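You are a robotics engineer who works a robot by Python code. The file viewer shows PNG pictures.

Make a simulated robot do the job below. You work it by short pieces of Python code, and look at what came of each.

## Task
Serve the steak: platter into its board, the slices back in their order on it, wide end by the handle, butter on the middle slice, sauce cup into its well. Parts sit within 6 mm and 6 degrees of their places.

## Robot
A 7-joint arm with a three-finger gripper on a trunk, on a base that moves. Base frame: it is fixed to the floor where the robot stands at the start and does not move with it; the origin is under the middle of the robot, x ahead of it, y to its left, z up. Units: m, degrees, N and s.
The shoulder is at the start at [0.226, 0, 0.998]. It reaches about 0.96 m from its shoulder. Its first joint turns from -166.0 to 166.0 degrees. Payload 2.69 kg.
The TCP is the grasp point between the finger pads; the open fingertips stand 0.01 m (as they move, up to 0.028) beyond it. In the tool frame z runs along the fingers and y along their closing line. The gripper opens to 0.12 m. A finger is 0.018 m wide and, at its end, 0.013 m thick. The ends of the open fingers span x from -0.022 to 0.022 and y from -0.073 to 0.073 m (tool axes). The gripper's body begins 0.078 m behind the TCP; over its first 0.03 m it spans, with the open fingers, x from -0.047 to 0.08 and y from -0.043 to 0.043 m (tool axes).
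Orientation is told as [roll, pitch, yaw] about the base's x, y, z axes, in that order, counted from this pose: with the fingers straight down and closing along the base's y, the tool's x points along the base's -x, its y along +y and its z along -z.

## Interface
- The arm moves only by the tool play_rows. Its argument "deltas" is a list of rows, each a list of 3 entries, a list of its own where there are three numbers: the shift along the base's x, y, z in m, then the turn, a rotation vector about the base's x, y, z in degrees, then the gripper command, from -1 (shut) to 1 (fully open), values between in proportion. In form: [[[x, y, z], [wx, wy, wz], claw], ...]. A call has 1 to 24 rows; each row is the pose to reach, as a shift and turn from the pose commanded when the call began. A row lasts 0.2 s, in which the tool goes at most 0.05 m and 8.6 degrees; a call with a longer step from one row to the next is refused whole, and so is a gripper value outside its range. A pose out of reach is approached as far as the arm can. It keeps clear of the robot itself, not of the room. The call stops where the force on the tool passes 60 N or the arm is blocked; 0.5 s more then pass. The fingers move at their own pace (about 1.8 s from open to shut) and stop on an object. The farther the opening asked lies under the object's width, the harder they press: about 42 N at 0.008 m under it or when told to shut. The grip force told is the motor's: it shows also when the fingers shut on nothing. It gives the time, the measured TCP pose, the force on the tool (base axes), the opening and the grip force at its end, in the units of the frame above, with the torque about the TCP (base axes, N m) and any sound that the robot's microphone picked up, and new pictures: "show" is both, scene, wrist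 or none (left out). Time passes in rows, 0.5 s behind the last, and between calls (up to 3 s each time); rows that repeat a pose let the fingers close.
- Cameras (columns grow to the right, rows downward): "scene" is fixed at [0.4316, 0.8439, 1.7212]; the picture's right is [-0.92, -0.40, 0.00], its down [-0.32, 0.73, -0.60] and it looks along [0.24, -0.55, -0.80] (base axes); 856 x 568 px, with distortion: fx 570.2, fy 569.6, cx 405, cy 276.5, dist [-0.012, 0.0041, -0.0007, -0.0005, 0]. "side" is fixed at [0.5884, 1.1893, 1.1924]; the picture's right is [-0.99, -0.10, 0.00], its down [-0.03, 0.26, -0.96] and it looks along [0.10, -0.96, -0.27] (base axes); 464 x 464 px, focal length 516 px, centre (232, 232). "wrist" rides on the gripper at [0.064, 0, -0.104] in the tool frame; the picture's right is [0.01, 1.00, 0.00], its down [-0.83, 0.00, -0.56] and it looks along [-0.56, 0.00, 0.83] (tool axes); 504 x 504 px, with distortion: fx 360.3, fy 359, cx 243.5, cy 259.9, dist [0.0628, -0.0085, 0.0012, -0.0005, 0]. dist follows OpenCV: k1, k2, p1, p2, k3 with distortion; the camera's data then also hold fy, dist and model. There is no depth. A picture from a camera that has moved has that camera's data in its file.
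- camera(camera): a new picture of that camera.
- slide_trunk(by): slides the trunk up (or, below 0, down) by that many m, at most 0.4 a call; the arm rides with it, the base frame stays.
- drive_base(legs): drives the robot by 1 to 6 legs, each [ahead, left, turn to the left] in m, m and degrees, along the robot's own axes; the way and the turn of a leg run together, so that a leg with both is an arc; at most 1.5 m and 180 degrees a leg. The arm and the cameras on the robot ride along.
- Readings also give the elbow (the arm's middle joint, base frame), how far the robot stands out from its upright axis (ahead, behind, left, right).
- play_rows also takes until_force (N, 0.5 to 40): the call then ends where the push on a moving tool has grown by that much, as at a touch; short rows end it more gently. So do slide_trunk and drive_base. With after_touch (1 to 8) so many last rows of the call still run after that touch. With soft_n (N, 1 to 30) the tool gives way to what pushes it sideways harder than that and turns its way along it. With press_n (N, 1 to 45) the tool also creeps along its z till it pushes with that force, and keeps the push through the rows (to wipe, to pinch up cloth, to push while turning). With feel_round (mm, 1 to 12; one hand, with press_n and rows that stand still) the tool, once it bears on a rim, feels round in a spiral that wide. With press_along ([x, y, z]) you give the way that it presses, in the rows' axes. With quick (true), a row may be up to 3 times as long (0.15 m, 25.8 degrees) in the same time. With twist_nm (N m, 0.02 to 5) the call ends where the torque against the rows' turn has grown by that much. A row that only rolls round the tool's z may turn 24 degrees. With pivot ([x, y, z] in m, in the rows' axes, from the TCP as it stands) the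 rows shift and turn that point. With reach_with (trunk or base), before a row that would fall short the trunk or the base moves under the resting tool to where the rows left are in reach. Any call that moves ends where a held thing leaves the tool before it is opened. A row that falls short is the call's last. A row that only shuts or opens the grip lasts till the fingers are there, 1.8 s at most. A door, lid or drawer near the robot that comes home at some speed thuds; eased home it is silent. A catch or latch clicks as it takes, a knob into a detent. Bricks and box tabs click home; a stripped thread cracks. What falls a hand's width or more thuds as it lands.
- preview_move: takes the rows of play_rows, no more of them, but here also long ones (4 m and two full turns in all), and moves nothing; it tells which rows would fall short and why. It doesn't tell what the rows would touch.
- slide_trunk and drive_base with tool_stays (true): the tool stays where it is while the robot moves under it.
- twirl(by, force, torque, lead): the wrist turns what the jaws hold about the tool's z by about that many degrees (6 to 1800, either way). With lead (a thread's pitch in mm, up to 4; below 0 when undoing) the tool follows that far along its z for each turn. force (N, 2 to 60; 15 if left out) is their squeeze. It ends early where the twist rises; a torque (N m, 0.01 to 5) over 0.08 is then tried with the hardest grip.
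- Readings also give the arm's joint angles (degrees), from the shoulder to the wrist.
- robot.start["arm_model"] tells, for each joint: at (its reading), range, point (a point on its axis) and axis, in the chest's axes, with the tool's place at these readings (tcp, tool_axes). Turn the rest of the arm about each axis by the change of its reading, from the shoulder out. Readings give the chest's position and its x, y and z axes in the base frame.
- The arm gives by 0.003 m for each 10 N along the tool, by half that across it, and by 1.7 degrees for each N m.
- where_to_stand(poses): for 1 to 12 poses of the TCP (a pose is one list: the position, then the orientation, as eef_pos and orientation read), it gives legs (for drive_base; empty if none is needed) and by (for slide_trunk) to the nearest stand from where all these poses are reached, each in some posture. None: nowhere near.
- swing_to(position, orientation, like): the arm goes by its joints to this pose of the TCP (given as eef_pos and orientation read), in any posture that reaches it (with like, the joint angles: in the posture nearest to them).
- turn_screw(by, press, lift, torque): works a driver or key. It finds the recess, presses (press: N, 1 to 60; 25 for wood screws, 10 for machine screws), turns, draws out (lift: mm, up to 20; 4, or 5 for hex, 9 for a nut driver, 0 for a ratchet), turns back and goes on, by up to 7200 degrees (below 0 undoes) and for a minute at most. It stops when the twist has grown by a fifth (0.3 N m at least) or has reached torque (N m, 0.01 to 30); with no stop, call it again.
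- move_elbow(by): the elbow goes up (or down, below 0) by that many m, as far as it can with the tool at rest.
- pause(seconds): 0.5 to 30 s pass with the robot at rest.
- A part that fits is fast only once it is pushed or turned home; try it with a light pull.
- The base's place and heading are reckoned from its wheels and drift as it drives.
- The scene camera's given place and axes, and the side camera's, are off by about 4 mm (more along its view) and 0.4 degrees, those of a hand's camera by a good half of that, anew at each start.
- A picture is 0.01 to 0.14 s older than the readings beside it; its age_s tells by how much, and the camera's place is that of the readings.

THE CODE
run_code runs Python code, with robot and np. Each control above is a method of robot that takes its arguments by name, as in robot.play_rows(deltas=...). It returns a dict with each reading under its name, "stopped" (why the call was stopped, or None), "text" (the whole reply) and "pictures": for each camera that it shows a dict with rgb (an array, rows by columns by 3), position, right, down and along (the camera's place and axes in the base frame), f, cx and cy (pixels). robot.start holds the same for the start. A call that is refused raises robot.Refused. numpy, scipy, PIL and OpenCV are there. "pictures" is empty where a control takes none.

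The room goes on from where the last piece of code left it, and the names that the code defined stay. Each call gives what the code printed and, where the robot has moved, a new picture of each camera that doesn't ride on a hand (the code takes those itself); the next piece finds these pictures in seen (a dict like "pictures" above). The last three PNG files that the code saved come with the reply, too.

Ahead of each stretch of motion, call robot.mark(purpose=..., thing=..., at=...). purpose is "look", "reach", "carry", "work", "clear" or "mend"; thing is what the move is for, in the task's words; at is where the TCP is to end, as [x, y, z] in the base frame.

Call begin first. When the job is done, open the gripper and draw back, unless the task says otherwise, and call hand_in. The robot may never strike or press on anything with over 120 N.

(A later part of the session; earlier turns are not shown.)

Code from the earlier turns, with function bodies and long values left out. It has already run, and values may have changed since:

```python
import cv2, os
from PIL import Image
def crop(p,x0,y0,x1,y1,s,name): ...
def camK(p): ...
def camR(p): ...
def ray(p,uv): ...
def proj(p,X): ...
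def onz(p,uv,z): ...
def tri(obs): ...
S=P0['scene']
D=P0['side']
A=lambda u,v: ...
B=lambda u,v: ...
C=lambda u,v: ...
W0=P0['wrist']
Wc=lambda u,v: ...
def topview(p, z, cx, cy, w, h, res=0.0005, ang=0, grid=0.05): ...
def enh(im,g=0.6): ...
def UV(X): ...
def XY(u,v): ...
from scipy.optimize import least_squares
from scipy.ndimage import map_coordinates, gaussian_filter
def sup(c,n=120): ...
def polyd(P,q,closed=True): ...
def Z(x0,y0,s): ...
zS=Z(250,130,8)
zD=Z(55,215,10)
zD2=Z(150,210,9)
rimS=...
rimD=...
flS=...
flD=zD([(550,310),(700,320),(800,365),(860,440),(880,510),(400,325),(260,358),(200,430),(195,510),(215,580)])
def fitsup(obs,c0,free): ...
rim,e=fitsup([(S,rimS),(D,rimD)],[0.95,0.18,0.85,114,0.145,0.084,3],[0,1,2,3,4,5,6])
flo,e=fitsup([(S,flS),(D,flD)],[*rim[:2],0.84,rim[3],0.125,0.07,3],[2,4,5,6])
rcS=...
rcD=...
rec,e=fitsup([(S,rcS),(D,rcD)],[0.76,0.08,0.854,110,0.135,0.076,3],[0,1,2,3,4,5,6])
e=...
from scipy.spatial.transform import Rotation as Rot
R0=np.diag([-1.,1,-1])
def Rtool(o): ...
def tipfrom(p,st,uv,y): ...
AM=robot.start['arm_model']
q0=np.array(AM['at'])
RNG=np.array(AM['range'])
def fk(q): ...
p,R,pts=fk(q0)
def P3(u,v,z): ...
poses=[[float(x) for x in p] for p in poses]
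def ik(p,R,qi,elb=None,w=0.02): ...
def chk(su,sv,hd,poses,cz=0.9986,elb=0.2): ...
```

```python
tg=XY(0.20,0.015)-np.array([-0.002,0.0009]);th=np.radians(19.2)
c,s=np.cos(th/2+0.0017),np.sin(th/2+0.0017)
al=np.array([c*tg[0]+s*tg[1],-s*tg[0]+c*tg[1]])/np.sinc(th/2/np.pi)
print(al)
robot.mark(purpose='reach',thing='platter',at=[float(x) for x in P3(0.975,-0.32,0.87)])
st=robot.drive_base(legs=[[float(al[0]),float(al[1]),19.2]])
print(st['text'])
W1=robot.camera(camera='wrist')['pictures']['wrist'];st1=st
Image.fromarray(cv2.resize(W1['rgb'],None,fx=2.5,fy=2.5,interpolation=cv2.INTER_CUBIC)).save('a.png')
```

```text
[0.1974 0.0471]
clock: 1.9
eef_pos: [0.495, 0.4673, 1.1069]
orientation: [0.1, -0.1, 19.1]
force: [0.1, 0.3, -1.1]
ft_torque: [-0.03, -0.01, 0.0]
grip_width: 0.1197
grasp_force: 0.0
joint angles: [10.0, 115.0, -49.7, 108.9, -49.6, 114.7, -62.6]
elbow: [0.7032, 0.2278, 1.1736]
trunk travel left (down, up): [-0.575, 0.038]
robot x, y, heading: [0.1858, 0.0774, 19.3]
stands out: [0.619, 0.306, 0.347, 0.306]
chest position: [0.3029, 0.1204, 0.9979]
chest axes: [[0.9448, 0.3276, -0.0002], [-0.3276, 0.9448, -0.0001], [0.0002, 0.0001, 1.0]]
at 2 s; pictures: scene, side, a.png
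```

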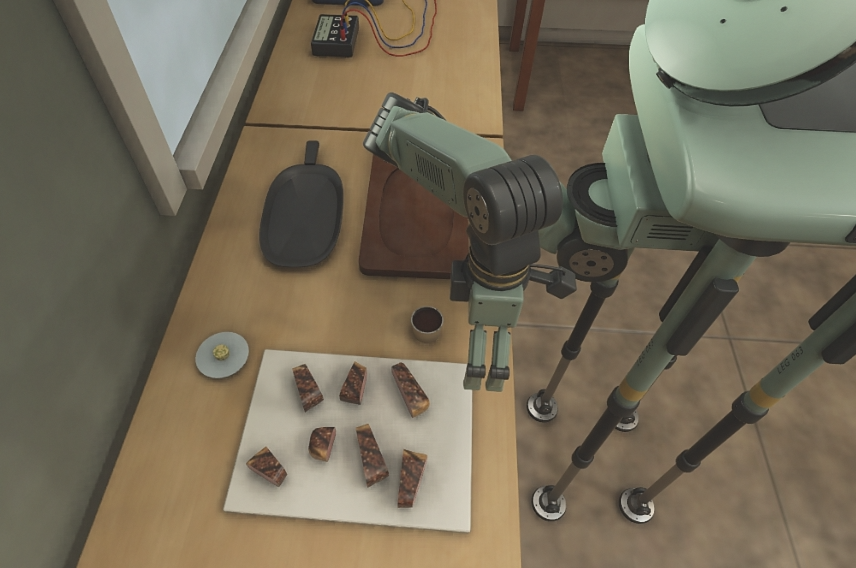

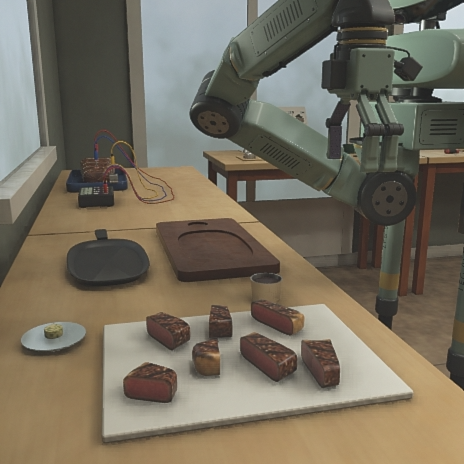

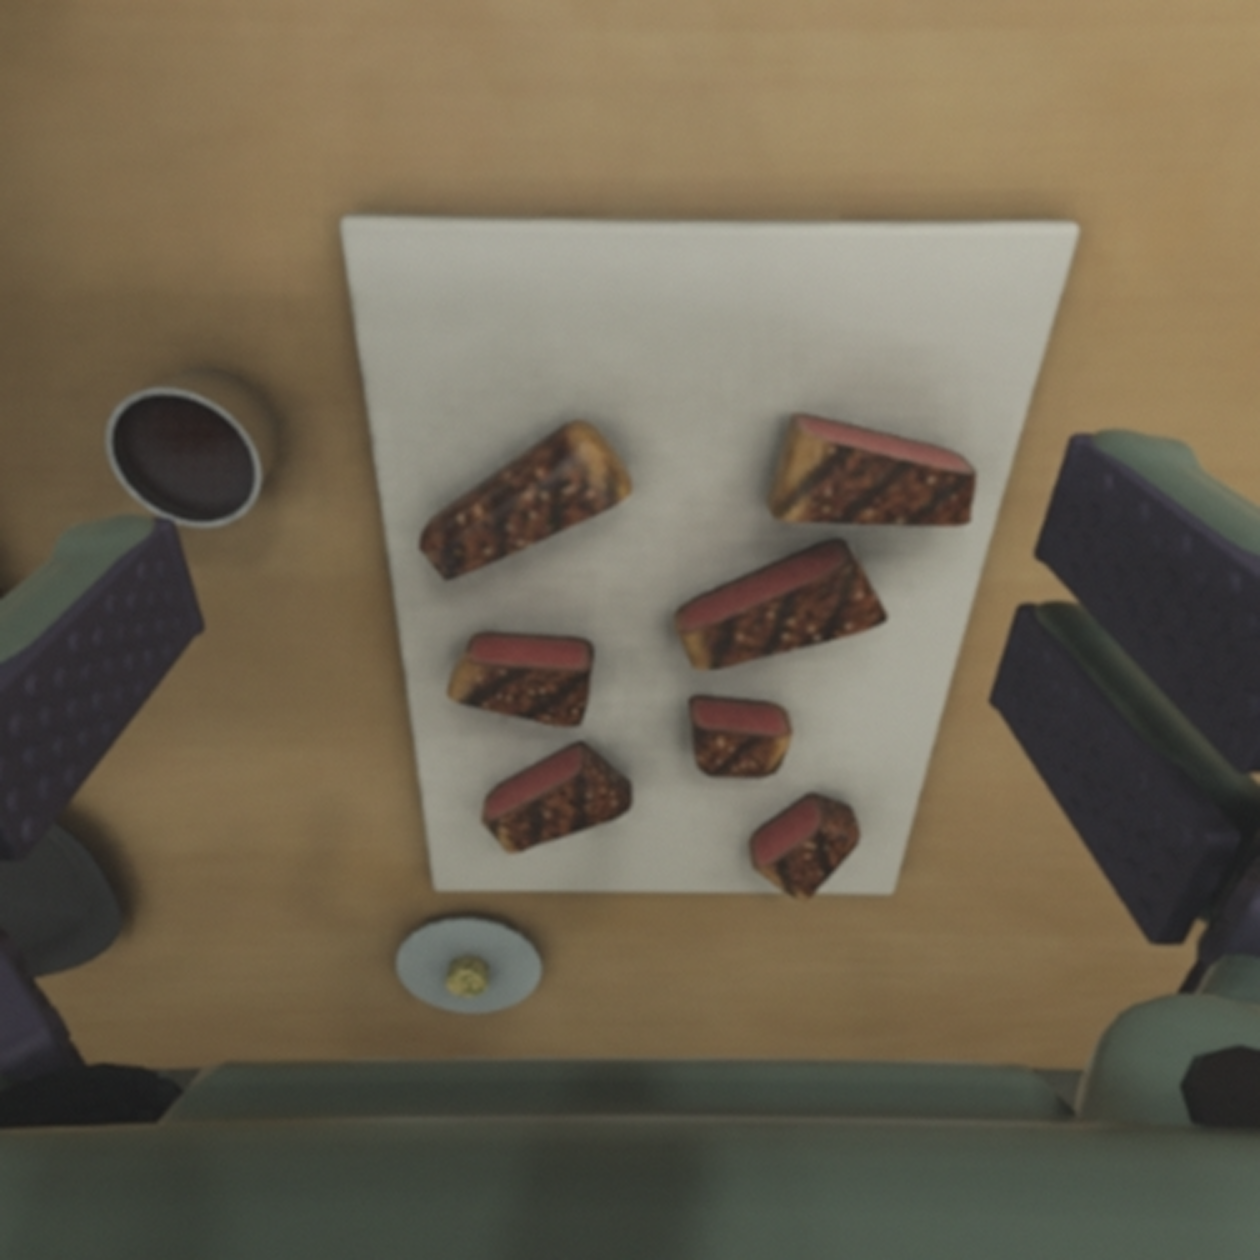

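```python
import copy
def circ(c,n=48):
    x,y,z,r=c;t=np.linspace(0,2*np.pi,n,endpoint=False)
    return np.c_[x+r*np.cos(t),y+r*np.sin(t),np.full(n,z)]
def rrect(c,n=14):
    x,y,z,ang,a,b,r=c;pts=[]
    cs=[(a-r,b-r),(-a+r,b-r),(-a+r,-b+r),(a-r,-b+r)]
    for k in range(4):
        t=np.radians(90*k+np.linspace(0,90,4));arc=np.array(cs[k])+r*np.c_[np.cos(t),np.sin(t)]
        t2=np.radians(90*k+90);nx=np.array(cs[(k+1)%4])+r*np.array([np.cos(t2),np.sin(t2)])
        pts+=list(arc)+list(np.linspace(arc[-1],nx,n+2)[1:-1])
    p=np.array(pts);ca,sa=np.cos(np.radians(ang)),np.sin(np.radians(ang))
    return np.c_[x+ca*p[:,0]-sa*p[:,1],y+sa*p[:,0]+ca*p[:,1],np.full(len(p),z)]
def edges(p,uv,rad=3,closed=True,mode=None,minG=2.5,sig=0.6):
    # returns edge points, normals, ok ; mode: None any, or function(profile)->signal rising outward
    im=gaussian_filter(p['rgb'].astype(float),(sig,sig,0))
    t=np.roll(uv,-1,0)-np.roll(uv,1,0)
    if not closed: t[0]=uv[1]-uv[0];t[-1]=uv[-1]-uv[-2]
    t/=np.linalg.norm(t,axis=1,keepdims=True)+1e-12;n=np.c_[t[:,1],-t[:,0]]
    if np.mean(((uv-uv.mean(0))*n).sum(1))<0:n=-n
    s=np.arange(-rad-.5,rad+.51,.1);prof=0
    for k in(-1,0,1):
        q=uv[:,None]+n[:,None]*s[None,:,None]+k*t[:,None]
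        prof=prof+np.stack([map_coordinates(im[...,c],[q[...,1],q[...,0]],order=3,mode='nearest',prefilter=False) for c in range(3)],-1)/3
    if mode is None: g=np.linalg.norm(prof[:,10:]-prof[:,:-10],axis=-1)
    else:
        sg=mode(prof);g=sg[:,10:]-sg[:,:-10]
    ss=s[5:-5];k=g.argmax(1);G=g.max(1)
    H,Wd=im.shape[:2]
    ok=(k>0)&(k<len(ss)-1)&(G>minG)&(uv[:,0]>4)&(uv[:,1]>4)&(uv[:,0]<Wd-5)&(uv[:,1]<H-5)
    return uv+n*ss[k][:,None],n,ok
def moved(p,d):
    # d: camera-frame shift (mm) and turn (deg)
    q=dict(p);R=camR(p);q['position']=p['position']+R@np.array(d[:3])/1000
    R=R@Rot.from_rotvec(np.radians(d[3:6])).as_matrix();q['right'],q['down'],q['along']=R.T;return q
def drifted(p,d):
    q=dict(p);Rz=Rot.from_euler('z',d[2],degrees=True).as_matrix();c=np.array([0.186,0.077,0])
    q['position']=Rz@(p['position']-c)+c+[d[0]/1000,d[1]/1000,0]
    for k in('right','down','along'):q[k]=Rz@p[k]
    return q
def overlay(p,curves,name,box=None,s=3,pts=None,g=0.8):
    H,Wd=p['rgb'].shape[:2];x0,y0,x1,y1=box or (0,0,Wd,H)
    im=cv2.resize(enh(p['rgb'],g)[y0:y1,x0:x1],None,fx=s,fy=s,interpolation=cv2.INTER_CUBIC).copy()
    for c in curves:
        uv=(proj(p,c)-[x0,y0]+.5)*s-.5
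        if np.abs(uv).max()<2e4: cv2.polylines(im,[np.round(uv*16).astype(np.int32)],True,(0,255,255),1,cv2.LINE_AA,4)
    if pts is not None:
        for q in pts: cv2.circle(im,tuple(np.round(((q-[x0,y0]+.5)*s-.5)).astype(int)),2,(255,0,0),-1)
    if name: Image.fromarray(im).save(name)
    return im
W1c=lambda u,v:((u+.5)/2.5-.5,(v+.5)/2.5-.5)
for n,a,c,w in [('cb FL',A(340,238),C(313,377),W1c(434,890)),('cb FR',A(1170,298),C(972,312),W1c(341,219)),('cb NL',A(175,879),C(309,712),W1c(893,894)),('cb NR',A(1161,965),C(1238,576),W1c(1080,227)),('cup',A(989,119),C(799,233),W1c(185,457)),('butter',A(164,243),C(161,381),W1c(467,981))]:
    print(n,*tri([(S,a),(D,c),(W1,w)]))
MOD={'cb':[rrect,np.array([0.642,0.557,0.844,19.2,0.181,0.1355,0.001])],
 'cup':[circ,np.array([0.6145,0.336,0.876,0.0262])],
 'dish':[circ,np.array([0.919,0.529,0.847,0.046])],
 'bd':[rrect,np.array([*XY(0.7285,-0.2155),0.852,110.6,0.205,0.105,0.015])],
 'rec':[sup,rec.copy()],'well':[circ,np.array([0.811,-0.106,0.852,0.026])],'rim':[sup,rim.copy()]}
cur=lambda k:MOD[k][0](MOD[k][1])
overlay(S,[cur(k) for k in MOD],'a.png',(170,110,500,550),3)
overlay(W1,[cur(k) for k in MOD],'b.png',None,2.5)
```

```text
cb FL [0.8585 0.4866 0.8434] [array([ 0.2, -1. ]), array([-0.4, -0. ]), array([ 1.2, -0.6])]
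cb FR [0.5159 0.3709 0.845 ] [array([-1.1, -0. ]), array([ 0.4, -0.2]), array([-0.4, -1.6])]
cb NL [0.7704 0.7429 0.8431] [array([-0.5, -1.6]), array([-0.6, -0.2]), array([ 1.4, -1.4])]
cb NR [0.4288 0.6263 0.8448] [array([-2.3, -0.8]), array([ 0.4, -0.1]), array([ 1.9, -3.7])]
cup [0.6147 0.3349 0.8745] [array([-0.3, -0.1]), array([0.5, 0.2]), array([-0.2,  0.3])]
butter [0.921  0.524  0.8548] [array([ 0.5, -1.1]), array([-0.1,  0.8]), array([0.8, 0.4])]
at 2 s; pictures: a.png, b.png
```

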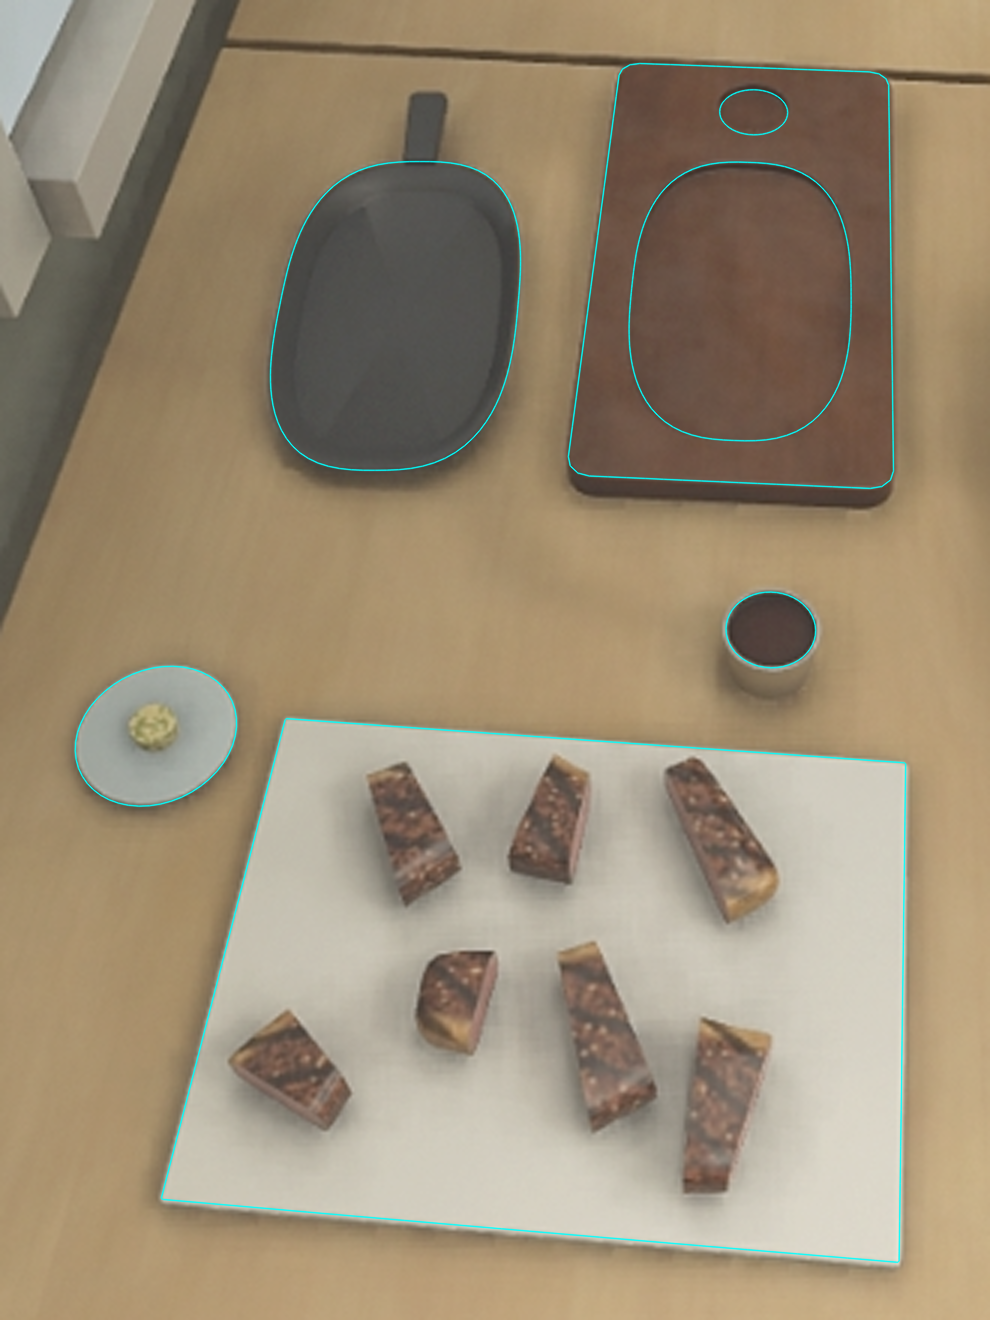

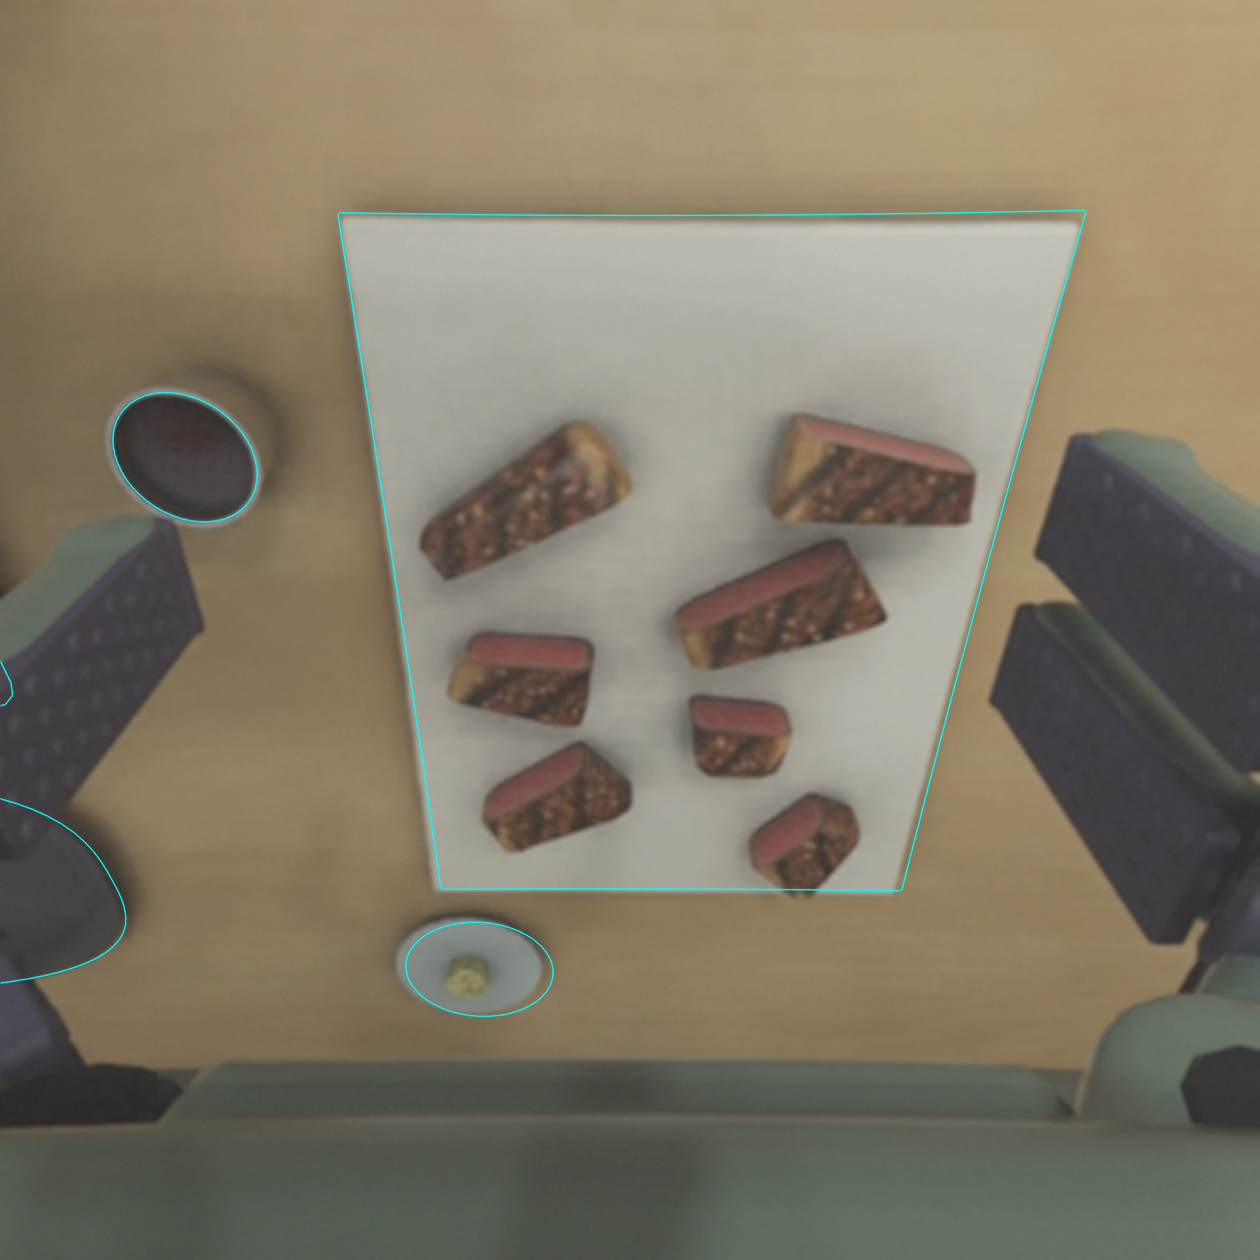

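```python
def handmask_open():
    m=np.zeros((504,504),np.uint8)
    for poly in ([(0,590),(55,530),(150,505),(185,520),(215,630),(80,820),(40,870),(90,1050),(0,1100)],[(1065,425),(1180,425),(1260,500),(1260,1100),(1070,1100),(1090,1000),(1170,980),(980,705),(1010,595),(1045,590),(1025,555)],[(0,1052),(1260,1052),(1260,1260),(0,1260)]):
        cv2.fillPoly(m,[np.round(np.array(poly)/2.5).astype(np.int32)],1)
    return cv2.dilate(m,np.ones((7,7),np.uint8))>0
HM=handmask_open()
VIEWS={'S':dict(p=S,cam='S'),'D':dict(p=D,cam='D'),'W0':dict(p=W0,cam='W',pre=True,mask=HM),'W1':dict(p=W1,cam='W',mask=HM)}
CAL={'S':np.zeros(6),'D':np.zeros(6),'W':np.zeros(6),'drift':np.zeros(3)}
def cal(v,CAL_=None):
    c=CAL_ or CAL
    if isinstance(v,str): v=VIEWS[v]
    p=moved(v['p'],c[v['cam']])
    if v['cam']!='W' or v.get('pre'): p=drifted(p,c['drift'])
    if v.get('key') in c: p=moved(p,c[v['key']])
    return p
SIG={'cb':lambda P:-P[...,2],'dish':lambda P:-P[...,2],'bd':lambda P:P[...,1],'rim':lambda P:P[...,0]-P[...,2]+0.3*P[...,0],'cup':lambda P:np.cumsum(P[...,2],1)/30}
def facing(p,X):
    # >0 where the wall under the outline is turned to the camera
    t=np.roll(X,-1,0)-np.roll(X,1,0);n=np.c_[t[:,1],-t[:,0]];n/=np.linalg.norm(n,axis=1,keepdims=True)
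    d=p['position']-X;return (d[:,:2]*n).sum(1)/d[:,2]
OBS={}
def observe(vn,mn,rad=3,sel=None,sig=None):
    v=VIEWS[vn];p=cal(v);X=cur(mn);uv=proj(p,X)
    front=((X-p['position'])@p['along'])/np.linalg.norm(X-p['position'],axis=1)>0.6
    uv=np.clip(uv,-3000,3000)
    e,n,ok=edges(p,uv,rad,mode=sig or SIG.get(mn));ok&=front
    if 'mask' in v:
        H,Wd=v['mask'].shape;ok&=~v['mask'][np.clip(uv[:,1].astype(int),0,H-1),np.clip(uv[:,0].astype(int),0,Wd-1)]
    if sel is not None: ok&=sel(p,X)
    OBS[vn,mn]=(np.where(ok)[0],e[ok],n[ok])
PRI={'S':[3,3,5,.35,.35,.35],'D':[3,3,5,.35,.35,.35],'W':[1.8,1.8,3,.2,.2,.2],'drift':[6,6,1]}
EXTRA=[]
def bundle(models,cams,verbose=True,obs=None):
    keys=[('c',k) for k in cams]+[('m',k) for k in models]
    x0=np.concatenate([CAL[k] if t=='c' else MOD[k][1] for t,k in keys])
    sc=np.concatenate([np.ones(len(CAL[k])) if t=='c' else np.where(np.abs(MOD[k][1])>2,1,0.001) for t,k in keys])
    OB={k:v for k,v in OBS.items() if len(v[0]) and (obs is None or obs(k))}
    def un(x):
        c=dict(CAL);m={k:MOD[k][1] for k in MOD};i=0
        for t,k in keys:
            n=len(CAL[k] if t=='c' else MOD[k][1]);(c if t=='c' else m)[k]=x[i:i+n];i+=n
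        return c,m
    def parts(x):
        c,m=un(x);ps={vn:cal(vn,c) for vn in {k[0] for k in OB}};Xs={mn:MOD[mn][0](m[mn]) for mn in {k[1] for k in OB}}
        return {k:((proj(ps[k[0]],Xs[k[1]][i])-e)*n).sum(1) for k,(i,e,n) in OB.items()},c,m
    def f(x):
        pr,c,m=parts(x)
        r=[]
        for k,v in pr.items():
            v=v/0.3;v=np.sign(v)*np.sqrt(2*2*np.log1p(v*v/2/2)*1.0);r.append(v*min(1,np.sqrt(14/len(v))))
        r+=[c[k]/np.array(PRI.get(k,[.4,.4,.4,.05,.05,.05])) for k in cams]
        r+=[(m[k]-MOD[k][1])/np.where(np.abs(MOD[k][1])>2,3,0.01) for k in models]
        r+=[np.atleast_1d(g(c,m)) for g in EXTRA]
        return np.concatenate(r)
    r=least_squares(f,x0,x_scale=sc,max_nfev=30)
    pr,c,m=parts(r.x)
    CAL.update(c)
    for k in models:MOD[k][1]=m[k]
    if verbose:
        print({k:(len(v),round(float(np.median(np.abs(v))),2)) for k,v in pr.items()})
        for k in cams:print(k,np.round(CAL[k],2))
        for k in models:print(k,MOD[k][1],UV(MOD[k][1]))
    return r
away=lambda p,X:facing(p,X)<0.05
notnear=lambda p,X:facing(p,X)<0.9
MOD['cup'][1][3]=0.027
for rad in(5,3,2):
    for vn in VIEWS:
        for mn in('cb','cup','dish'): observe(vn,mn,rad if mn!='cup' else min(rad,3),sel=(notnear if vn!='D' or mn=='cup' else away) if mn!='cup' else None)
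        if vn!='W1':observe(vn,'bd',rad,away)
        observe(vn,'rim',rad,notnear)
    for vn in('S','D','W0'): observe(vn,'rec',2,lambda p,X:facing(p,X)<-0.3,sig=lambda P:P[...,0])
    for vn in('S','D'): observe(vn,'well',2,lambda p,X:facing(p,X)<-0.2,sig=lambda P:P[...,0])
    r=bundle(['cb','cup','dish','bd','rim'],['S','D','W','drift'],verbose=rad==2,obs=lambda k:k[1] not in('rec','well'))
def showv(vn,name,box=None,s=3,models=None):
    models=models or list(MOD)
    pts=[v[1] for k,v in OBS.items() if k[0]==vn and k[1] in models]
    return overlay(cal(vn),[cur(k) for k in models],name,box,s,np.concatenate(pts) if pts else None)
showv('S','a.png',(170,110,500,550));showv('W0','b.png',None,2.5);showv('D','c.png',(0,200,464,464));
```

```text
{('S', 'cb'): (72, 0.19), ('S', 'cup'): (48, 0.22), ('S', 'dish'): (48, 0.09), ('S', 'bd'): (51, 0.12), ('S', 'rim'): (119, 0.12), ('D', 'cb'): (49, 0.17), ('D', 'cup'): (46, 0.34), ('D', 'dish'): (26, 0.09), ('D', 'bd'): (36, 0.11), ('D', 'rim'): (93, 0.12), ('W0', 'cb'): (35, 0.19), ('W0', 'cup'): (48, 0.22), ('W0', 'dish'): (10, 0.09), ('W0', 'bd'): (15, 0.04), ('W0', 'rim'): (7, 0.13), ('W1', 'cb'): (71, 0.19), ('W1', 'cup'): (41, 0.27), ('W1', 'dish'): (37, 0.08), ('W1', 'rim'): (8, 0.33)}
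S [-0.17  0.84  4.69 -0.09  0.    0.17]
D [-1.18  1.4  -0.9   0.18  0.1  -0.3 ]
W [-0.26  0.26 -3.22  0.2   0.14 -0.07]
drift [-1.25 -1.78 -0.25]
cb [ 0.6416  0.5554  0.8463 18.705   0.1808  0.1355  0.0052] [0.7892 0.3122]
cup [0.6137 0.3347 0.8763 0.0276] [0.6898 0.1131]
dish [0.9195 0.5229 0.8448 0.0454] [1.0407 0.1896]
bd [  0.7541   0.0399   0.8565 109.9904   0.2056   0.1057   0.0217] [ 0.7249 -0.2116]
rim [  0.9554   0.1768   0.8509 113.0815   0.1459   0.0828   2.7848] [ 0.9602 -0.1489]
at 2 s; pictures: a.png, b.png, c.png
```

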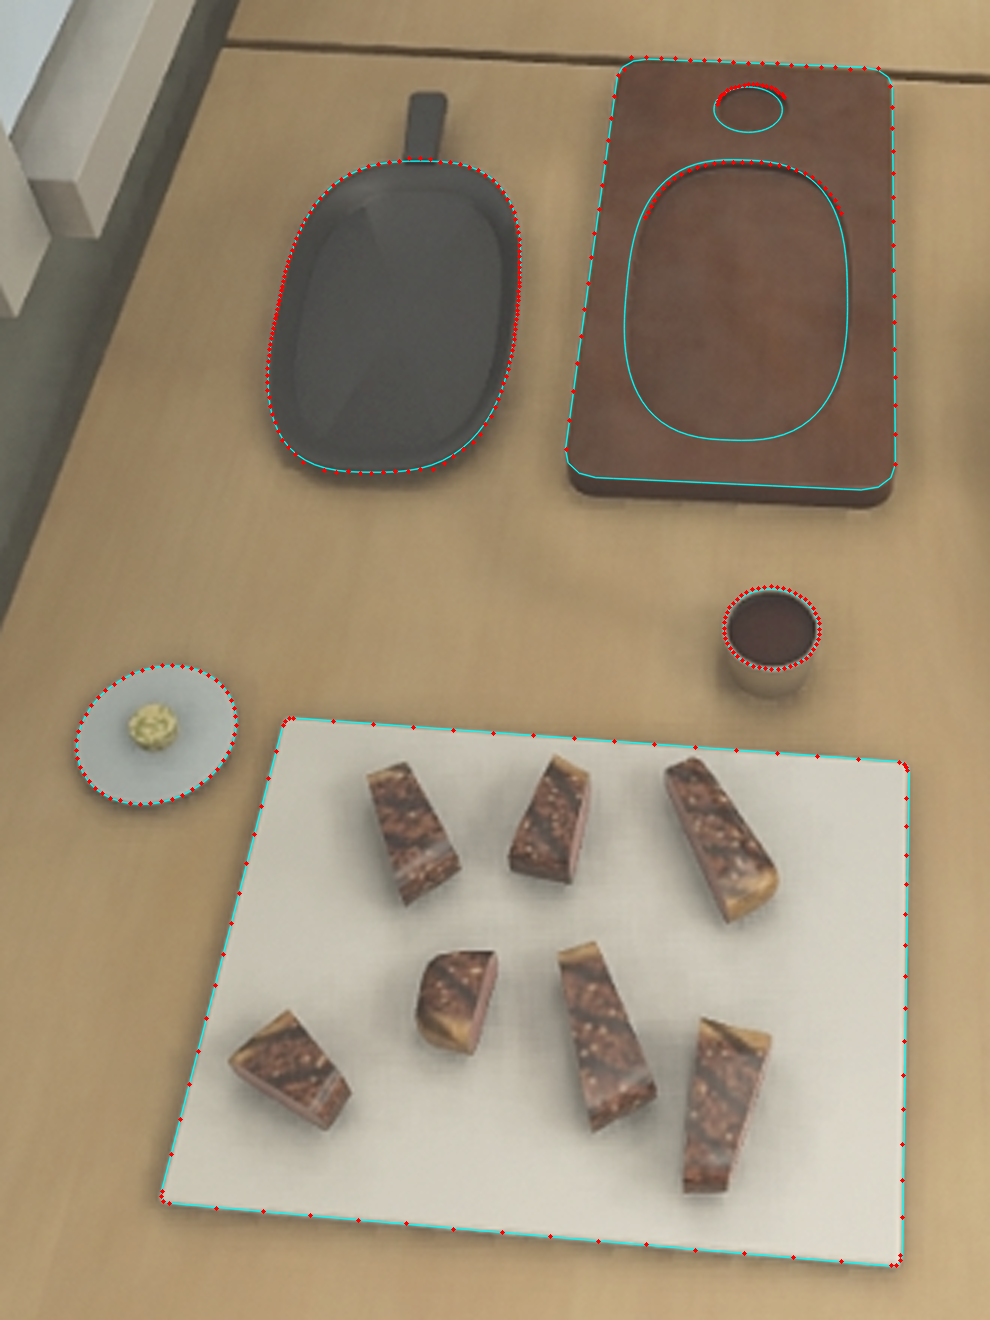

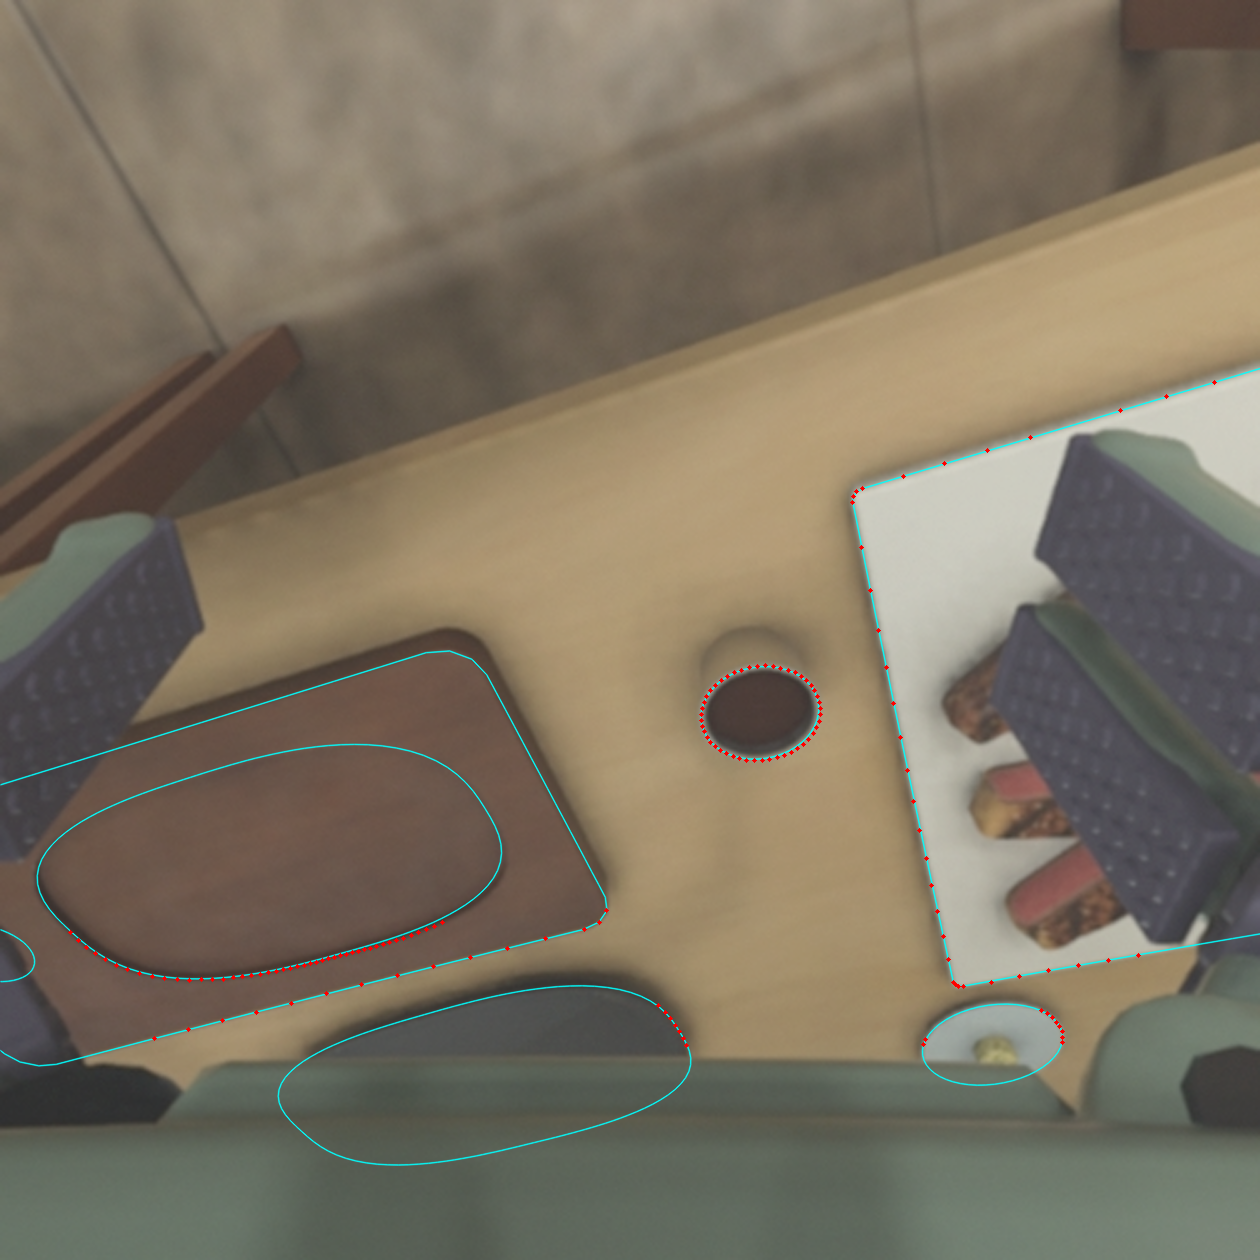

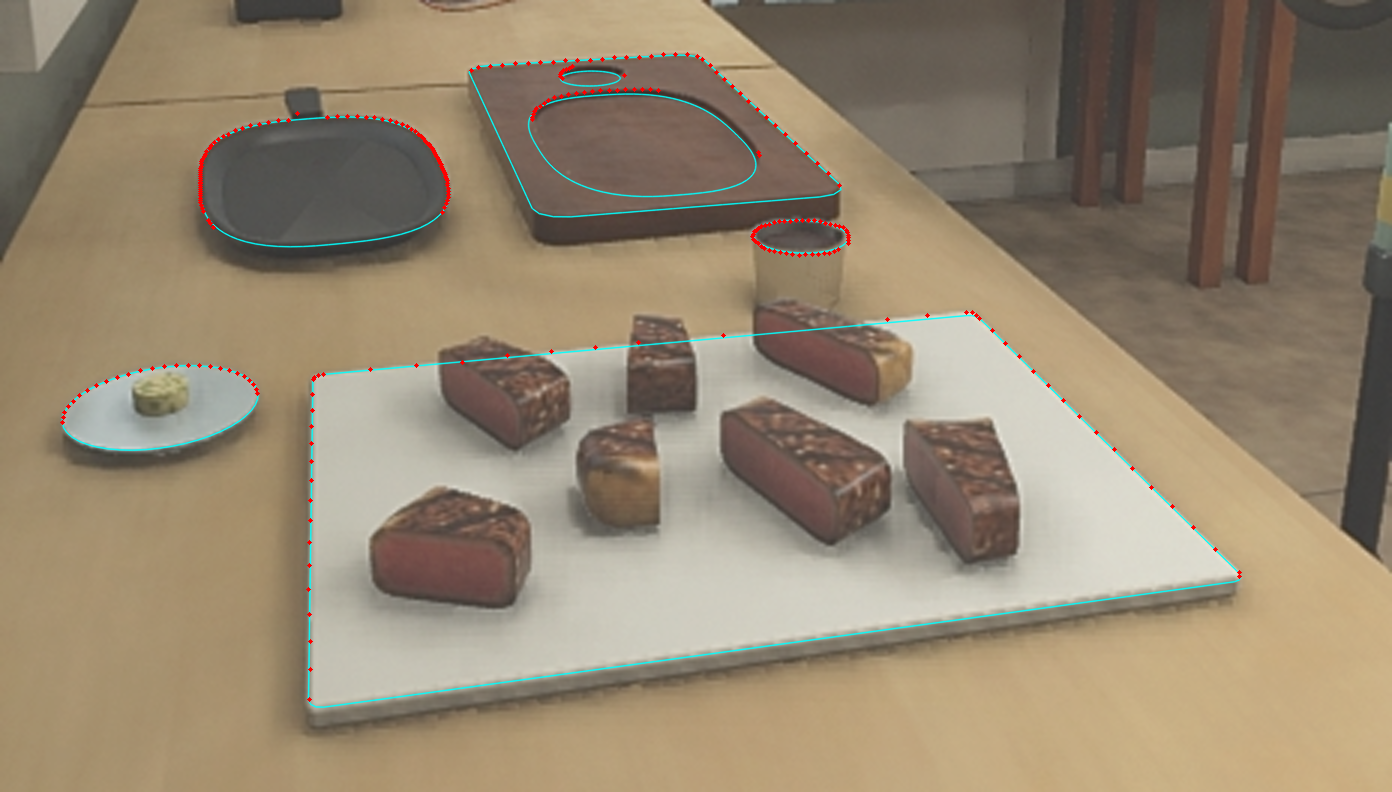

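```python
for n,a,c in [('sill top',(183,168),(8,196)),('sill bot',(198,188),(12,222))]:
    X,e=tri([(cal('S'),a),(cal('D'),c)]);print(n,X,e,UV(X))
r_=MOD['rim'][1];ax=np.array([np.cos(np.radians(r_[3])),np.sin(np.radians(r_[3]))])
gp=r_[:2]-0.174*ax;print(gp)
def chestik(pos,yaw,qi,elb=0.18):
    Rb=np.array(st['chest axes']).T;c=np.array(st['chest position'])
    return ik(Rb.T@(np.array(pos)-c),Rb.T@Rtool([0,0,yaw]),np.array(qi,float),elb)
hov=[float(gp[0]),float(gp[1]),0.95]
q,e,pts=chestik(hov,113.1,[57,118,-110,62,-50,88,78],0.15);print(q,e,pts[3])
robot.mark(purpose='reach',thing='platter',at=[float(gp[0]),float(gp[1]),0.868])
st=robot.swing_to(position=hov,orientation=[0,0,113.1],like=[float(x) for x in q])
print(st['text'])
def snap(name,mask=None):
    r=robot.camera(camera='wrist');VIEWS[name]=dict(p=r['pictures']['wrist'],cam='W',st=st)
    if mask is not None: VIEWS[name]['mask']=mask
    return r
r=snap('W2',HM)
showv('W2','a.png',None,2.5);
```

```text
sill top [1.1066 0.2863 1.0043] [array([4.2, 1.5]), array([-4. , -1.8])] [ 1.139  -0.0955]
sill bot [1.1041 0.2784 0.9503] [array([1.5, 0.5]), array([-1.5, -0.6])] [ 1.1341 -0.1021]
[1.0237 0.0167]
[  59.9336  116.0068 -104.3363   56.461   -60.7064   93.2464   80.071 ] 4.4585232897437105e-09 [ 0.2936 -0.2662  0.15  ]
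clock: 5.3
eef_pos: [1.025, 0.0171, 0.9499]
orientation: [0.0, 0.0, 112.9]
force: [0.2, -0.4, 0.6]
ft_torque: [0.01, 0.04, 0.04]
grip_width: 0.1197
grasp_force: 0.1
joint angles: [60.1, 115.5, -103.4, 56.5, -61.7, 93.6, 80.5]
elbow: [0.6692, -0.035, 1.1467]
trunk travel left (down, up): [-0.575, 0.038]
robot x, y, heading: [0.1863, 0.0777, 19.3]
stands out: [0.855, 0.306, 0.306, 0.422]
chest position: [0.3032, 0.1206, 0.9982]
chest axes: [[0.9447, 0.3279, 0.0], [-0.3279, 0.9447, -0.0001], [0.0, 0.0, 1.0]]
at 5 s; pictures: scene, side, a.png
```

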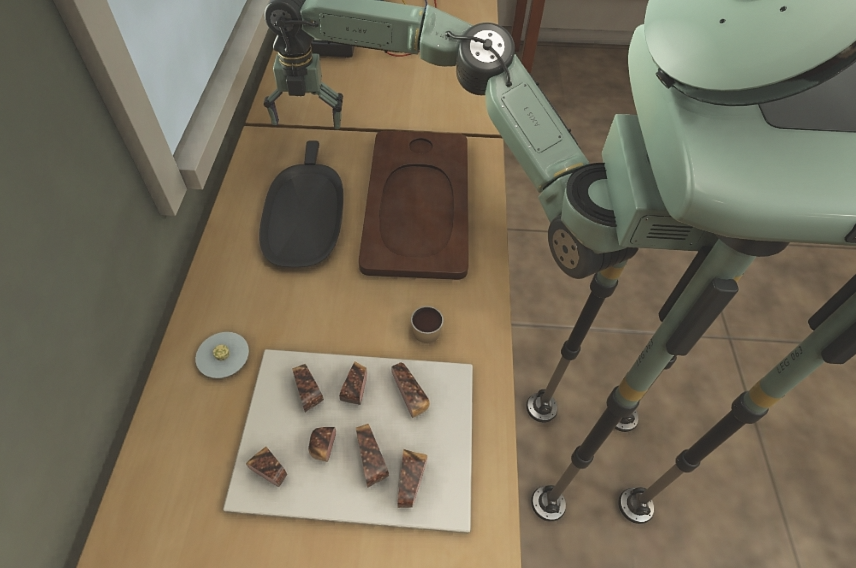

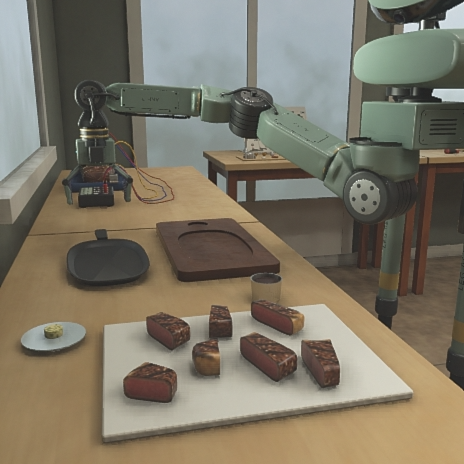

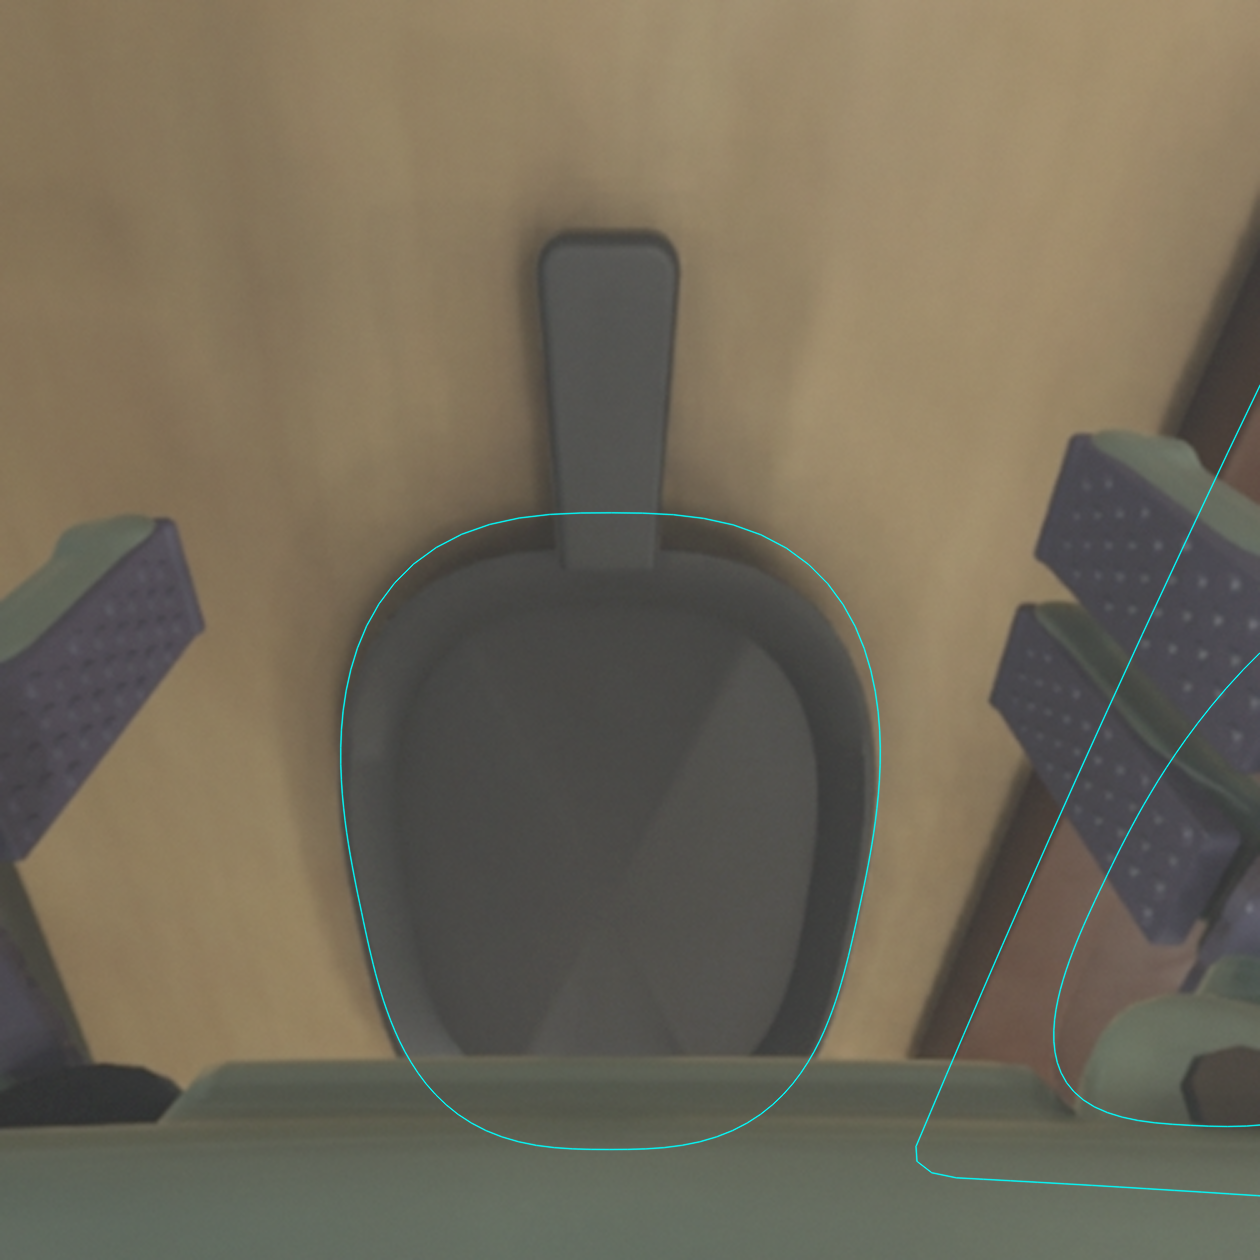

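```python
W2=VIEWS['W2']['p']
print(W2['position'],W2['along'],W2['age_s'])
def hand_(c,n=8):
    # handle top: end centre x,y, z, axis angle (toward platter), length, half widths at end and root
    x,y,z,ang,L,w0,w1=c;r=0.005
    pts=[(L*t,-(w0+(w1-w0)*t)) for t in np.linspace(0.08,1,n)]+[(L,w1*t) for t in(-.5,0,.5)]+[(L*t,(w0+(w1-w0)*t)) for t in np.linspace(1,0.08,n)]+[(0.0015,w0-0.0015)]+[(0,(w0-r)*t) for t in(1,.5,0,-.5,-1)]+[(0.0015,-w0+0.0015)]
    p=np.array(pts);ca,sa=np.cos(np.radians(ang)),np.sin(np.radians(ang))
    return np.c_[x+ca*p[:,0]-sa*p[:,1],y+sa*p[:,0]+ca*p[:,1],np.full(len(p),z)]
for n,a,c,w in [('h end L',(457,88),(402,150),(543,243)),('h end R',(552,88),(510,143),(676,243)),('h root L',(440,262),(422,228),(561,569)),('h root R',(524,262),(525,220),(654,569))]:
    X,e=tri([(cal('S'),zS([a])[0]),(cal('D'),zD([c])[0]),(cal('W2'),W1c(*w))]);print(n,X,e,UV(X))
    X,e=tri([(cal('S'),zS([a])[0]),(cal('W2'),W1c(*w))]);print(n,X,e,UV(X))
crop(enh(W2['rgb']),120,70,380,430,4,'a.png')
```

```text
[ 1.0495 -0.0427  1.053 ] [-0.2169  0.5105 -0.8321] 0.138
h end L [ 1.0494 -0.0105  0.8604] [array([-0.4,  0.6]), array([ 0.1, -0.5]), array([ 1.4, -1.7])] [ 0.9869 -0.3567]
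h end L [ 1.0489 -0.0103  0.8624] [array([-0.4,  0. ]), array([ 1.8, -0.3])] [ 0.9866 -0.3564]
h end R [ 1.025  -0.021   0.8602] [array([-0.7,  0.7]), array([ 0.3, -0.5]), array([ 1.8, -2. ])] [ 0.9605 -0.3586]
h end R [ 1.0246 -0.0209  0.8621] [array([-0.6,  0.1]), array([ 2.8, -0.7])] [ 0.9601 -0.3584]
h root L [1.0193 0.0558 0.8603] [array([-1.1,  0.6]), array([ 0.6, -0.6]), array([ 1.6, -1.8])] [ 0.9804 -0.2842]
h root L [1.0185 0.0554 0.8622] [array([-0.8, -0. ]), array([ 2.9, -0.5])] [ 0.9795 -0.2844]
h root R [0.9979 0.0467 0.8603] [array([-1.1,  0.7]), array([ 0.4, -0.6]), array([ 2.3, -1.7])] [ 0.9573 -0.2858]
h root R [0.9974 0.0464 0.862 ] [array([-0.9,  0.1]), array([ 3.4, -0.6])] [ 0.9567 -0.2859]
at 5 s; pictures: a.png
```

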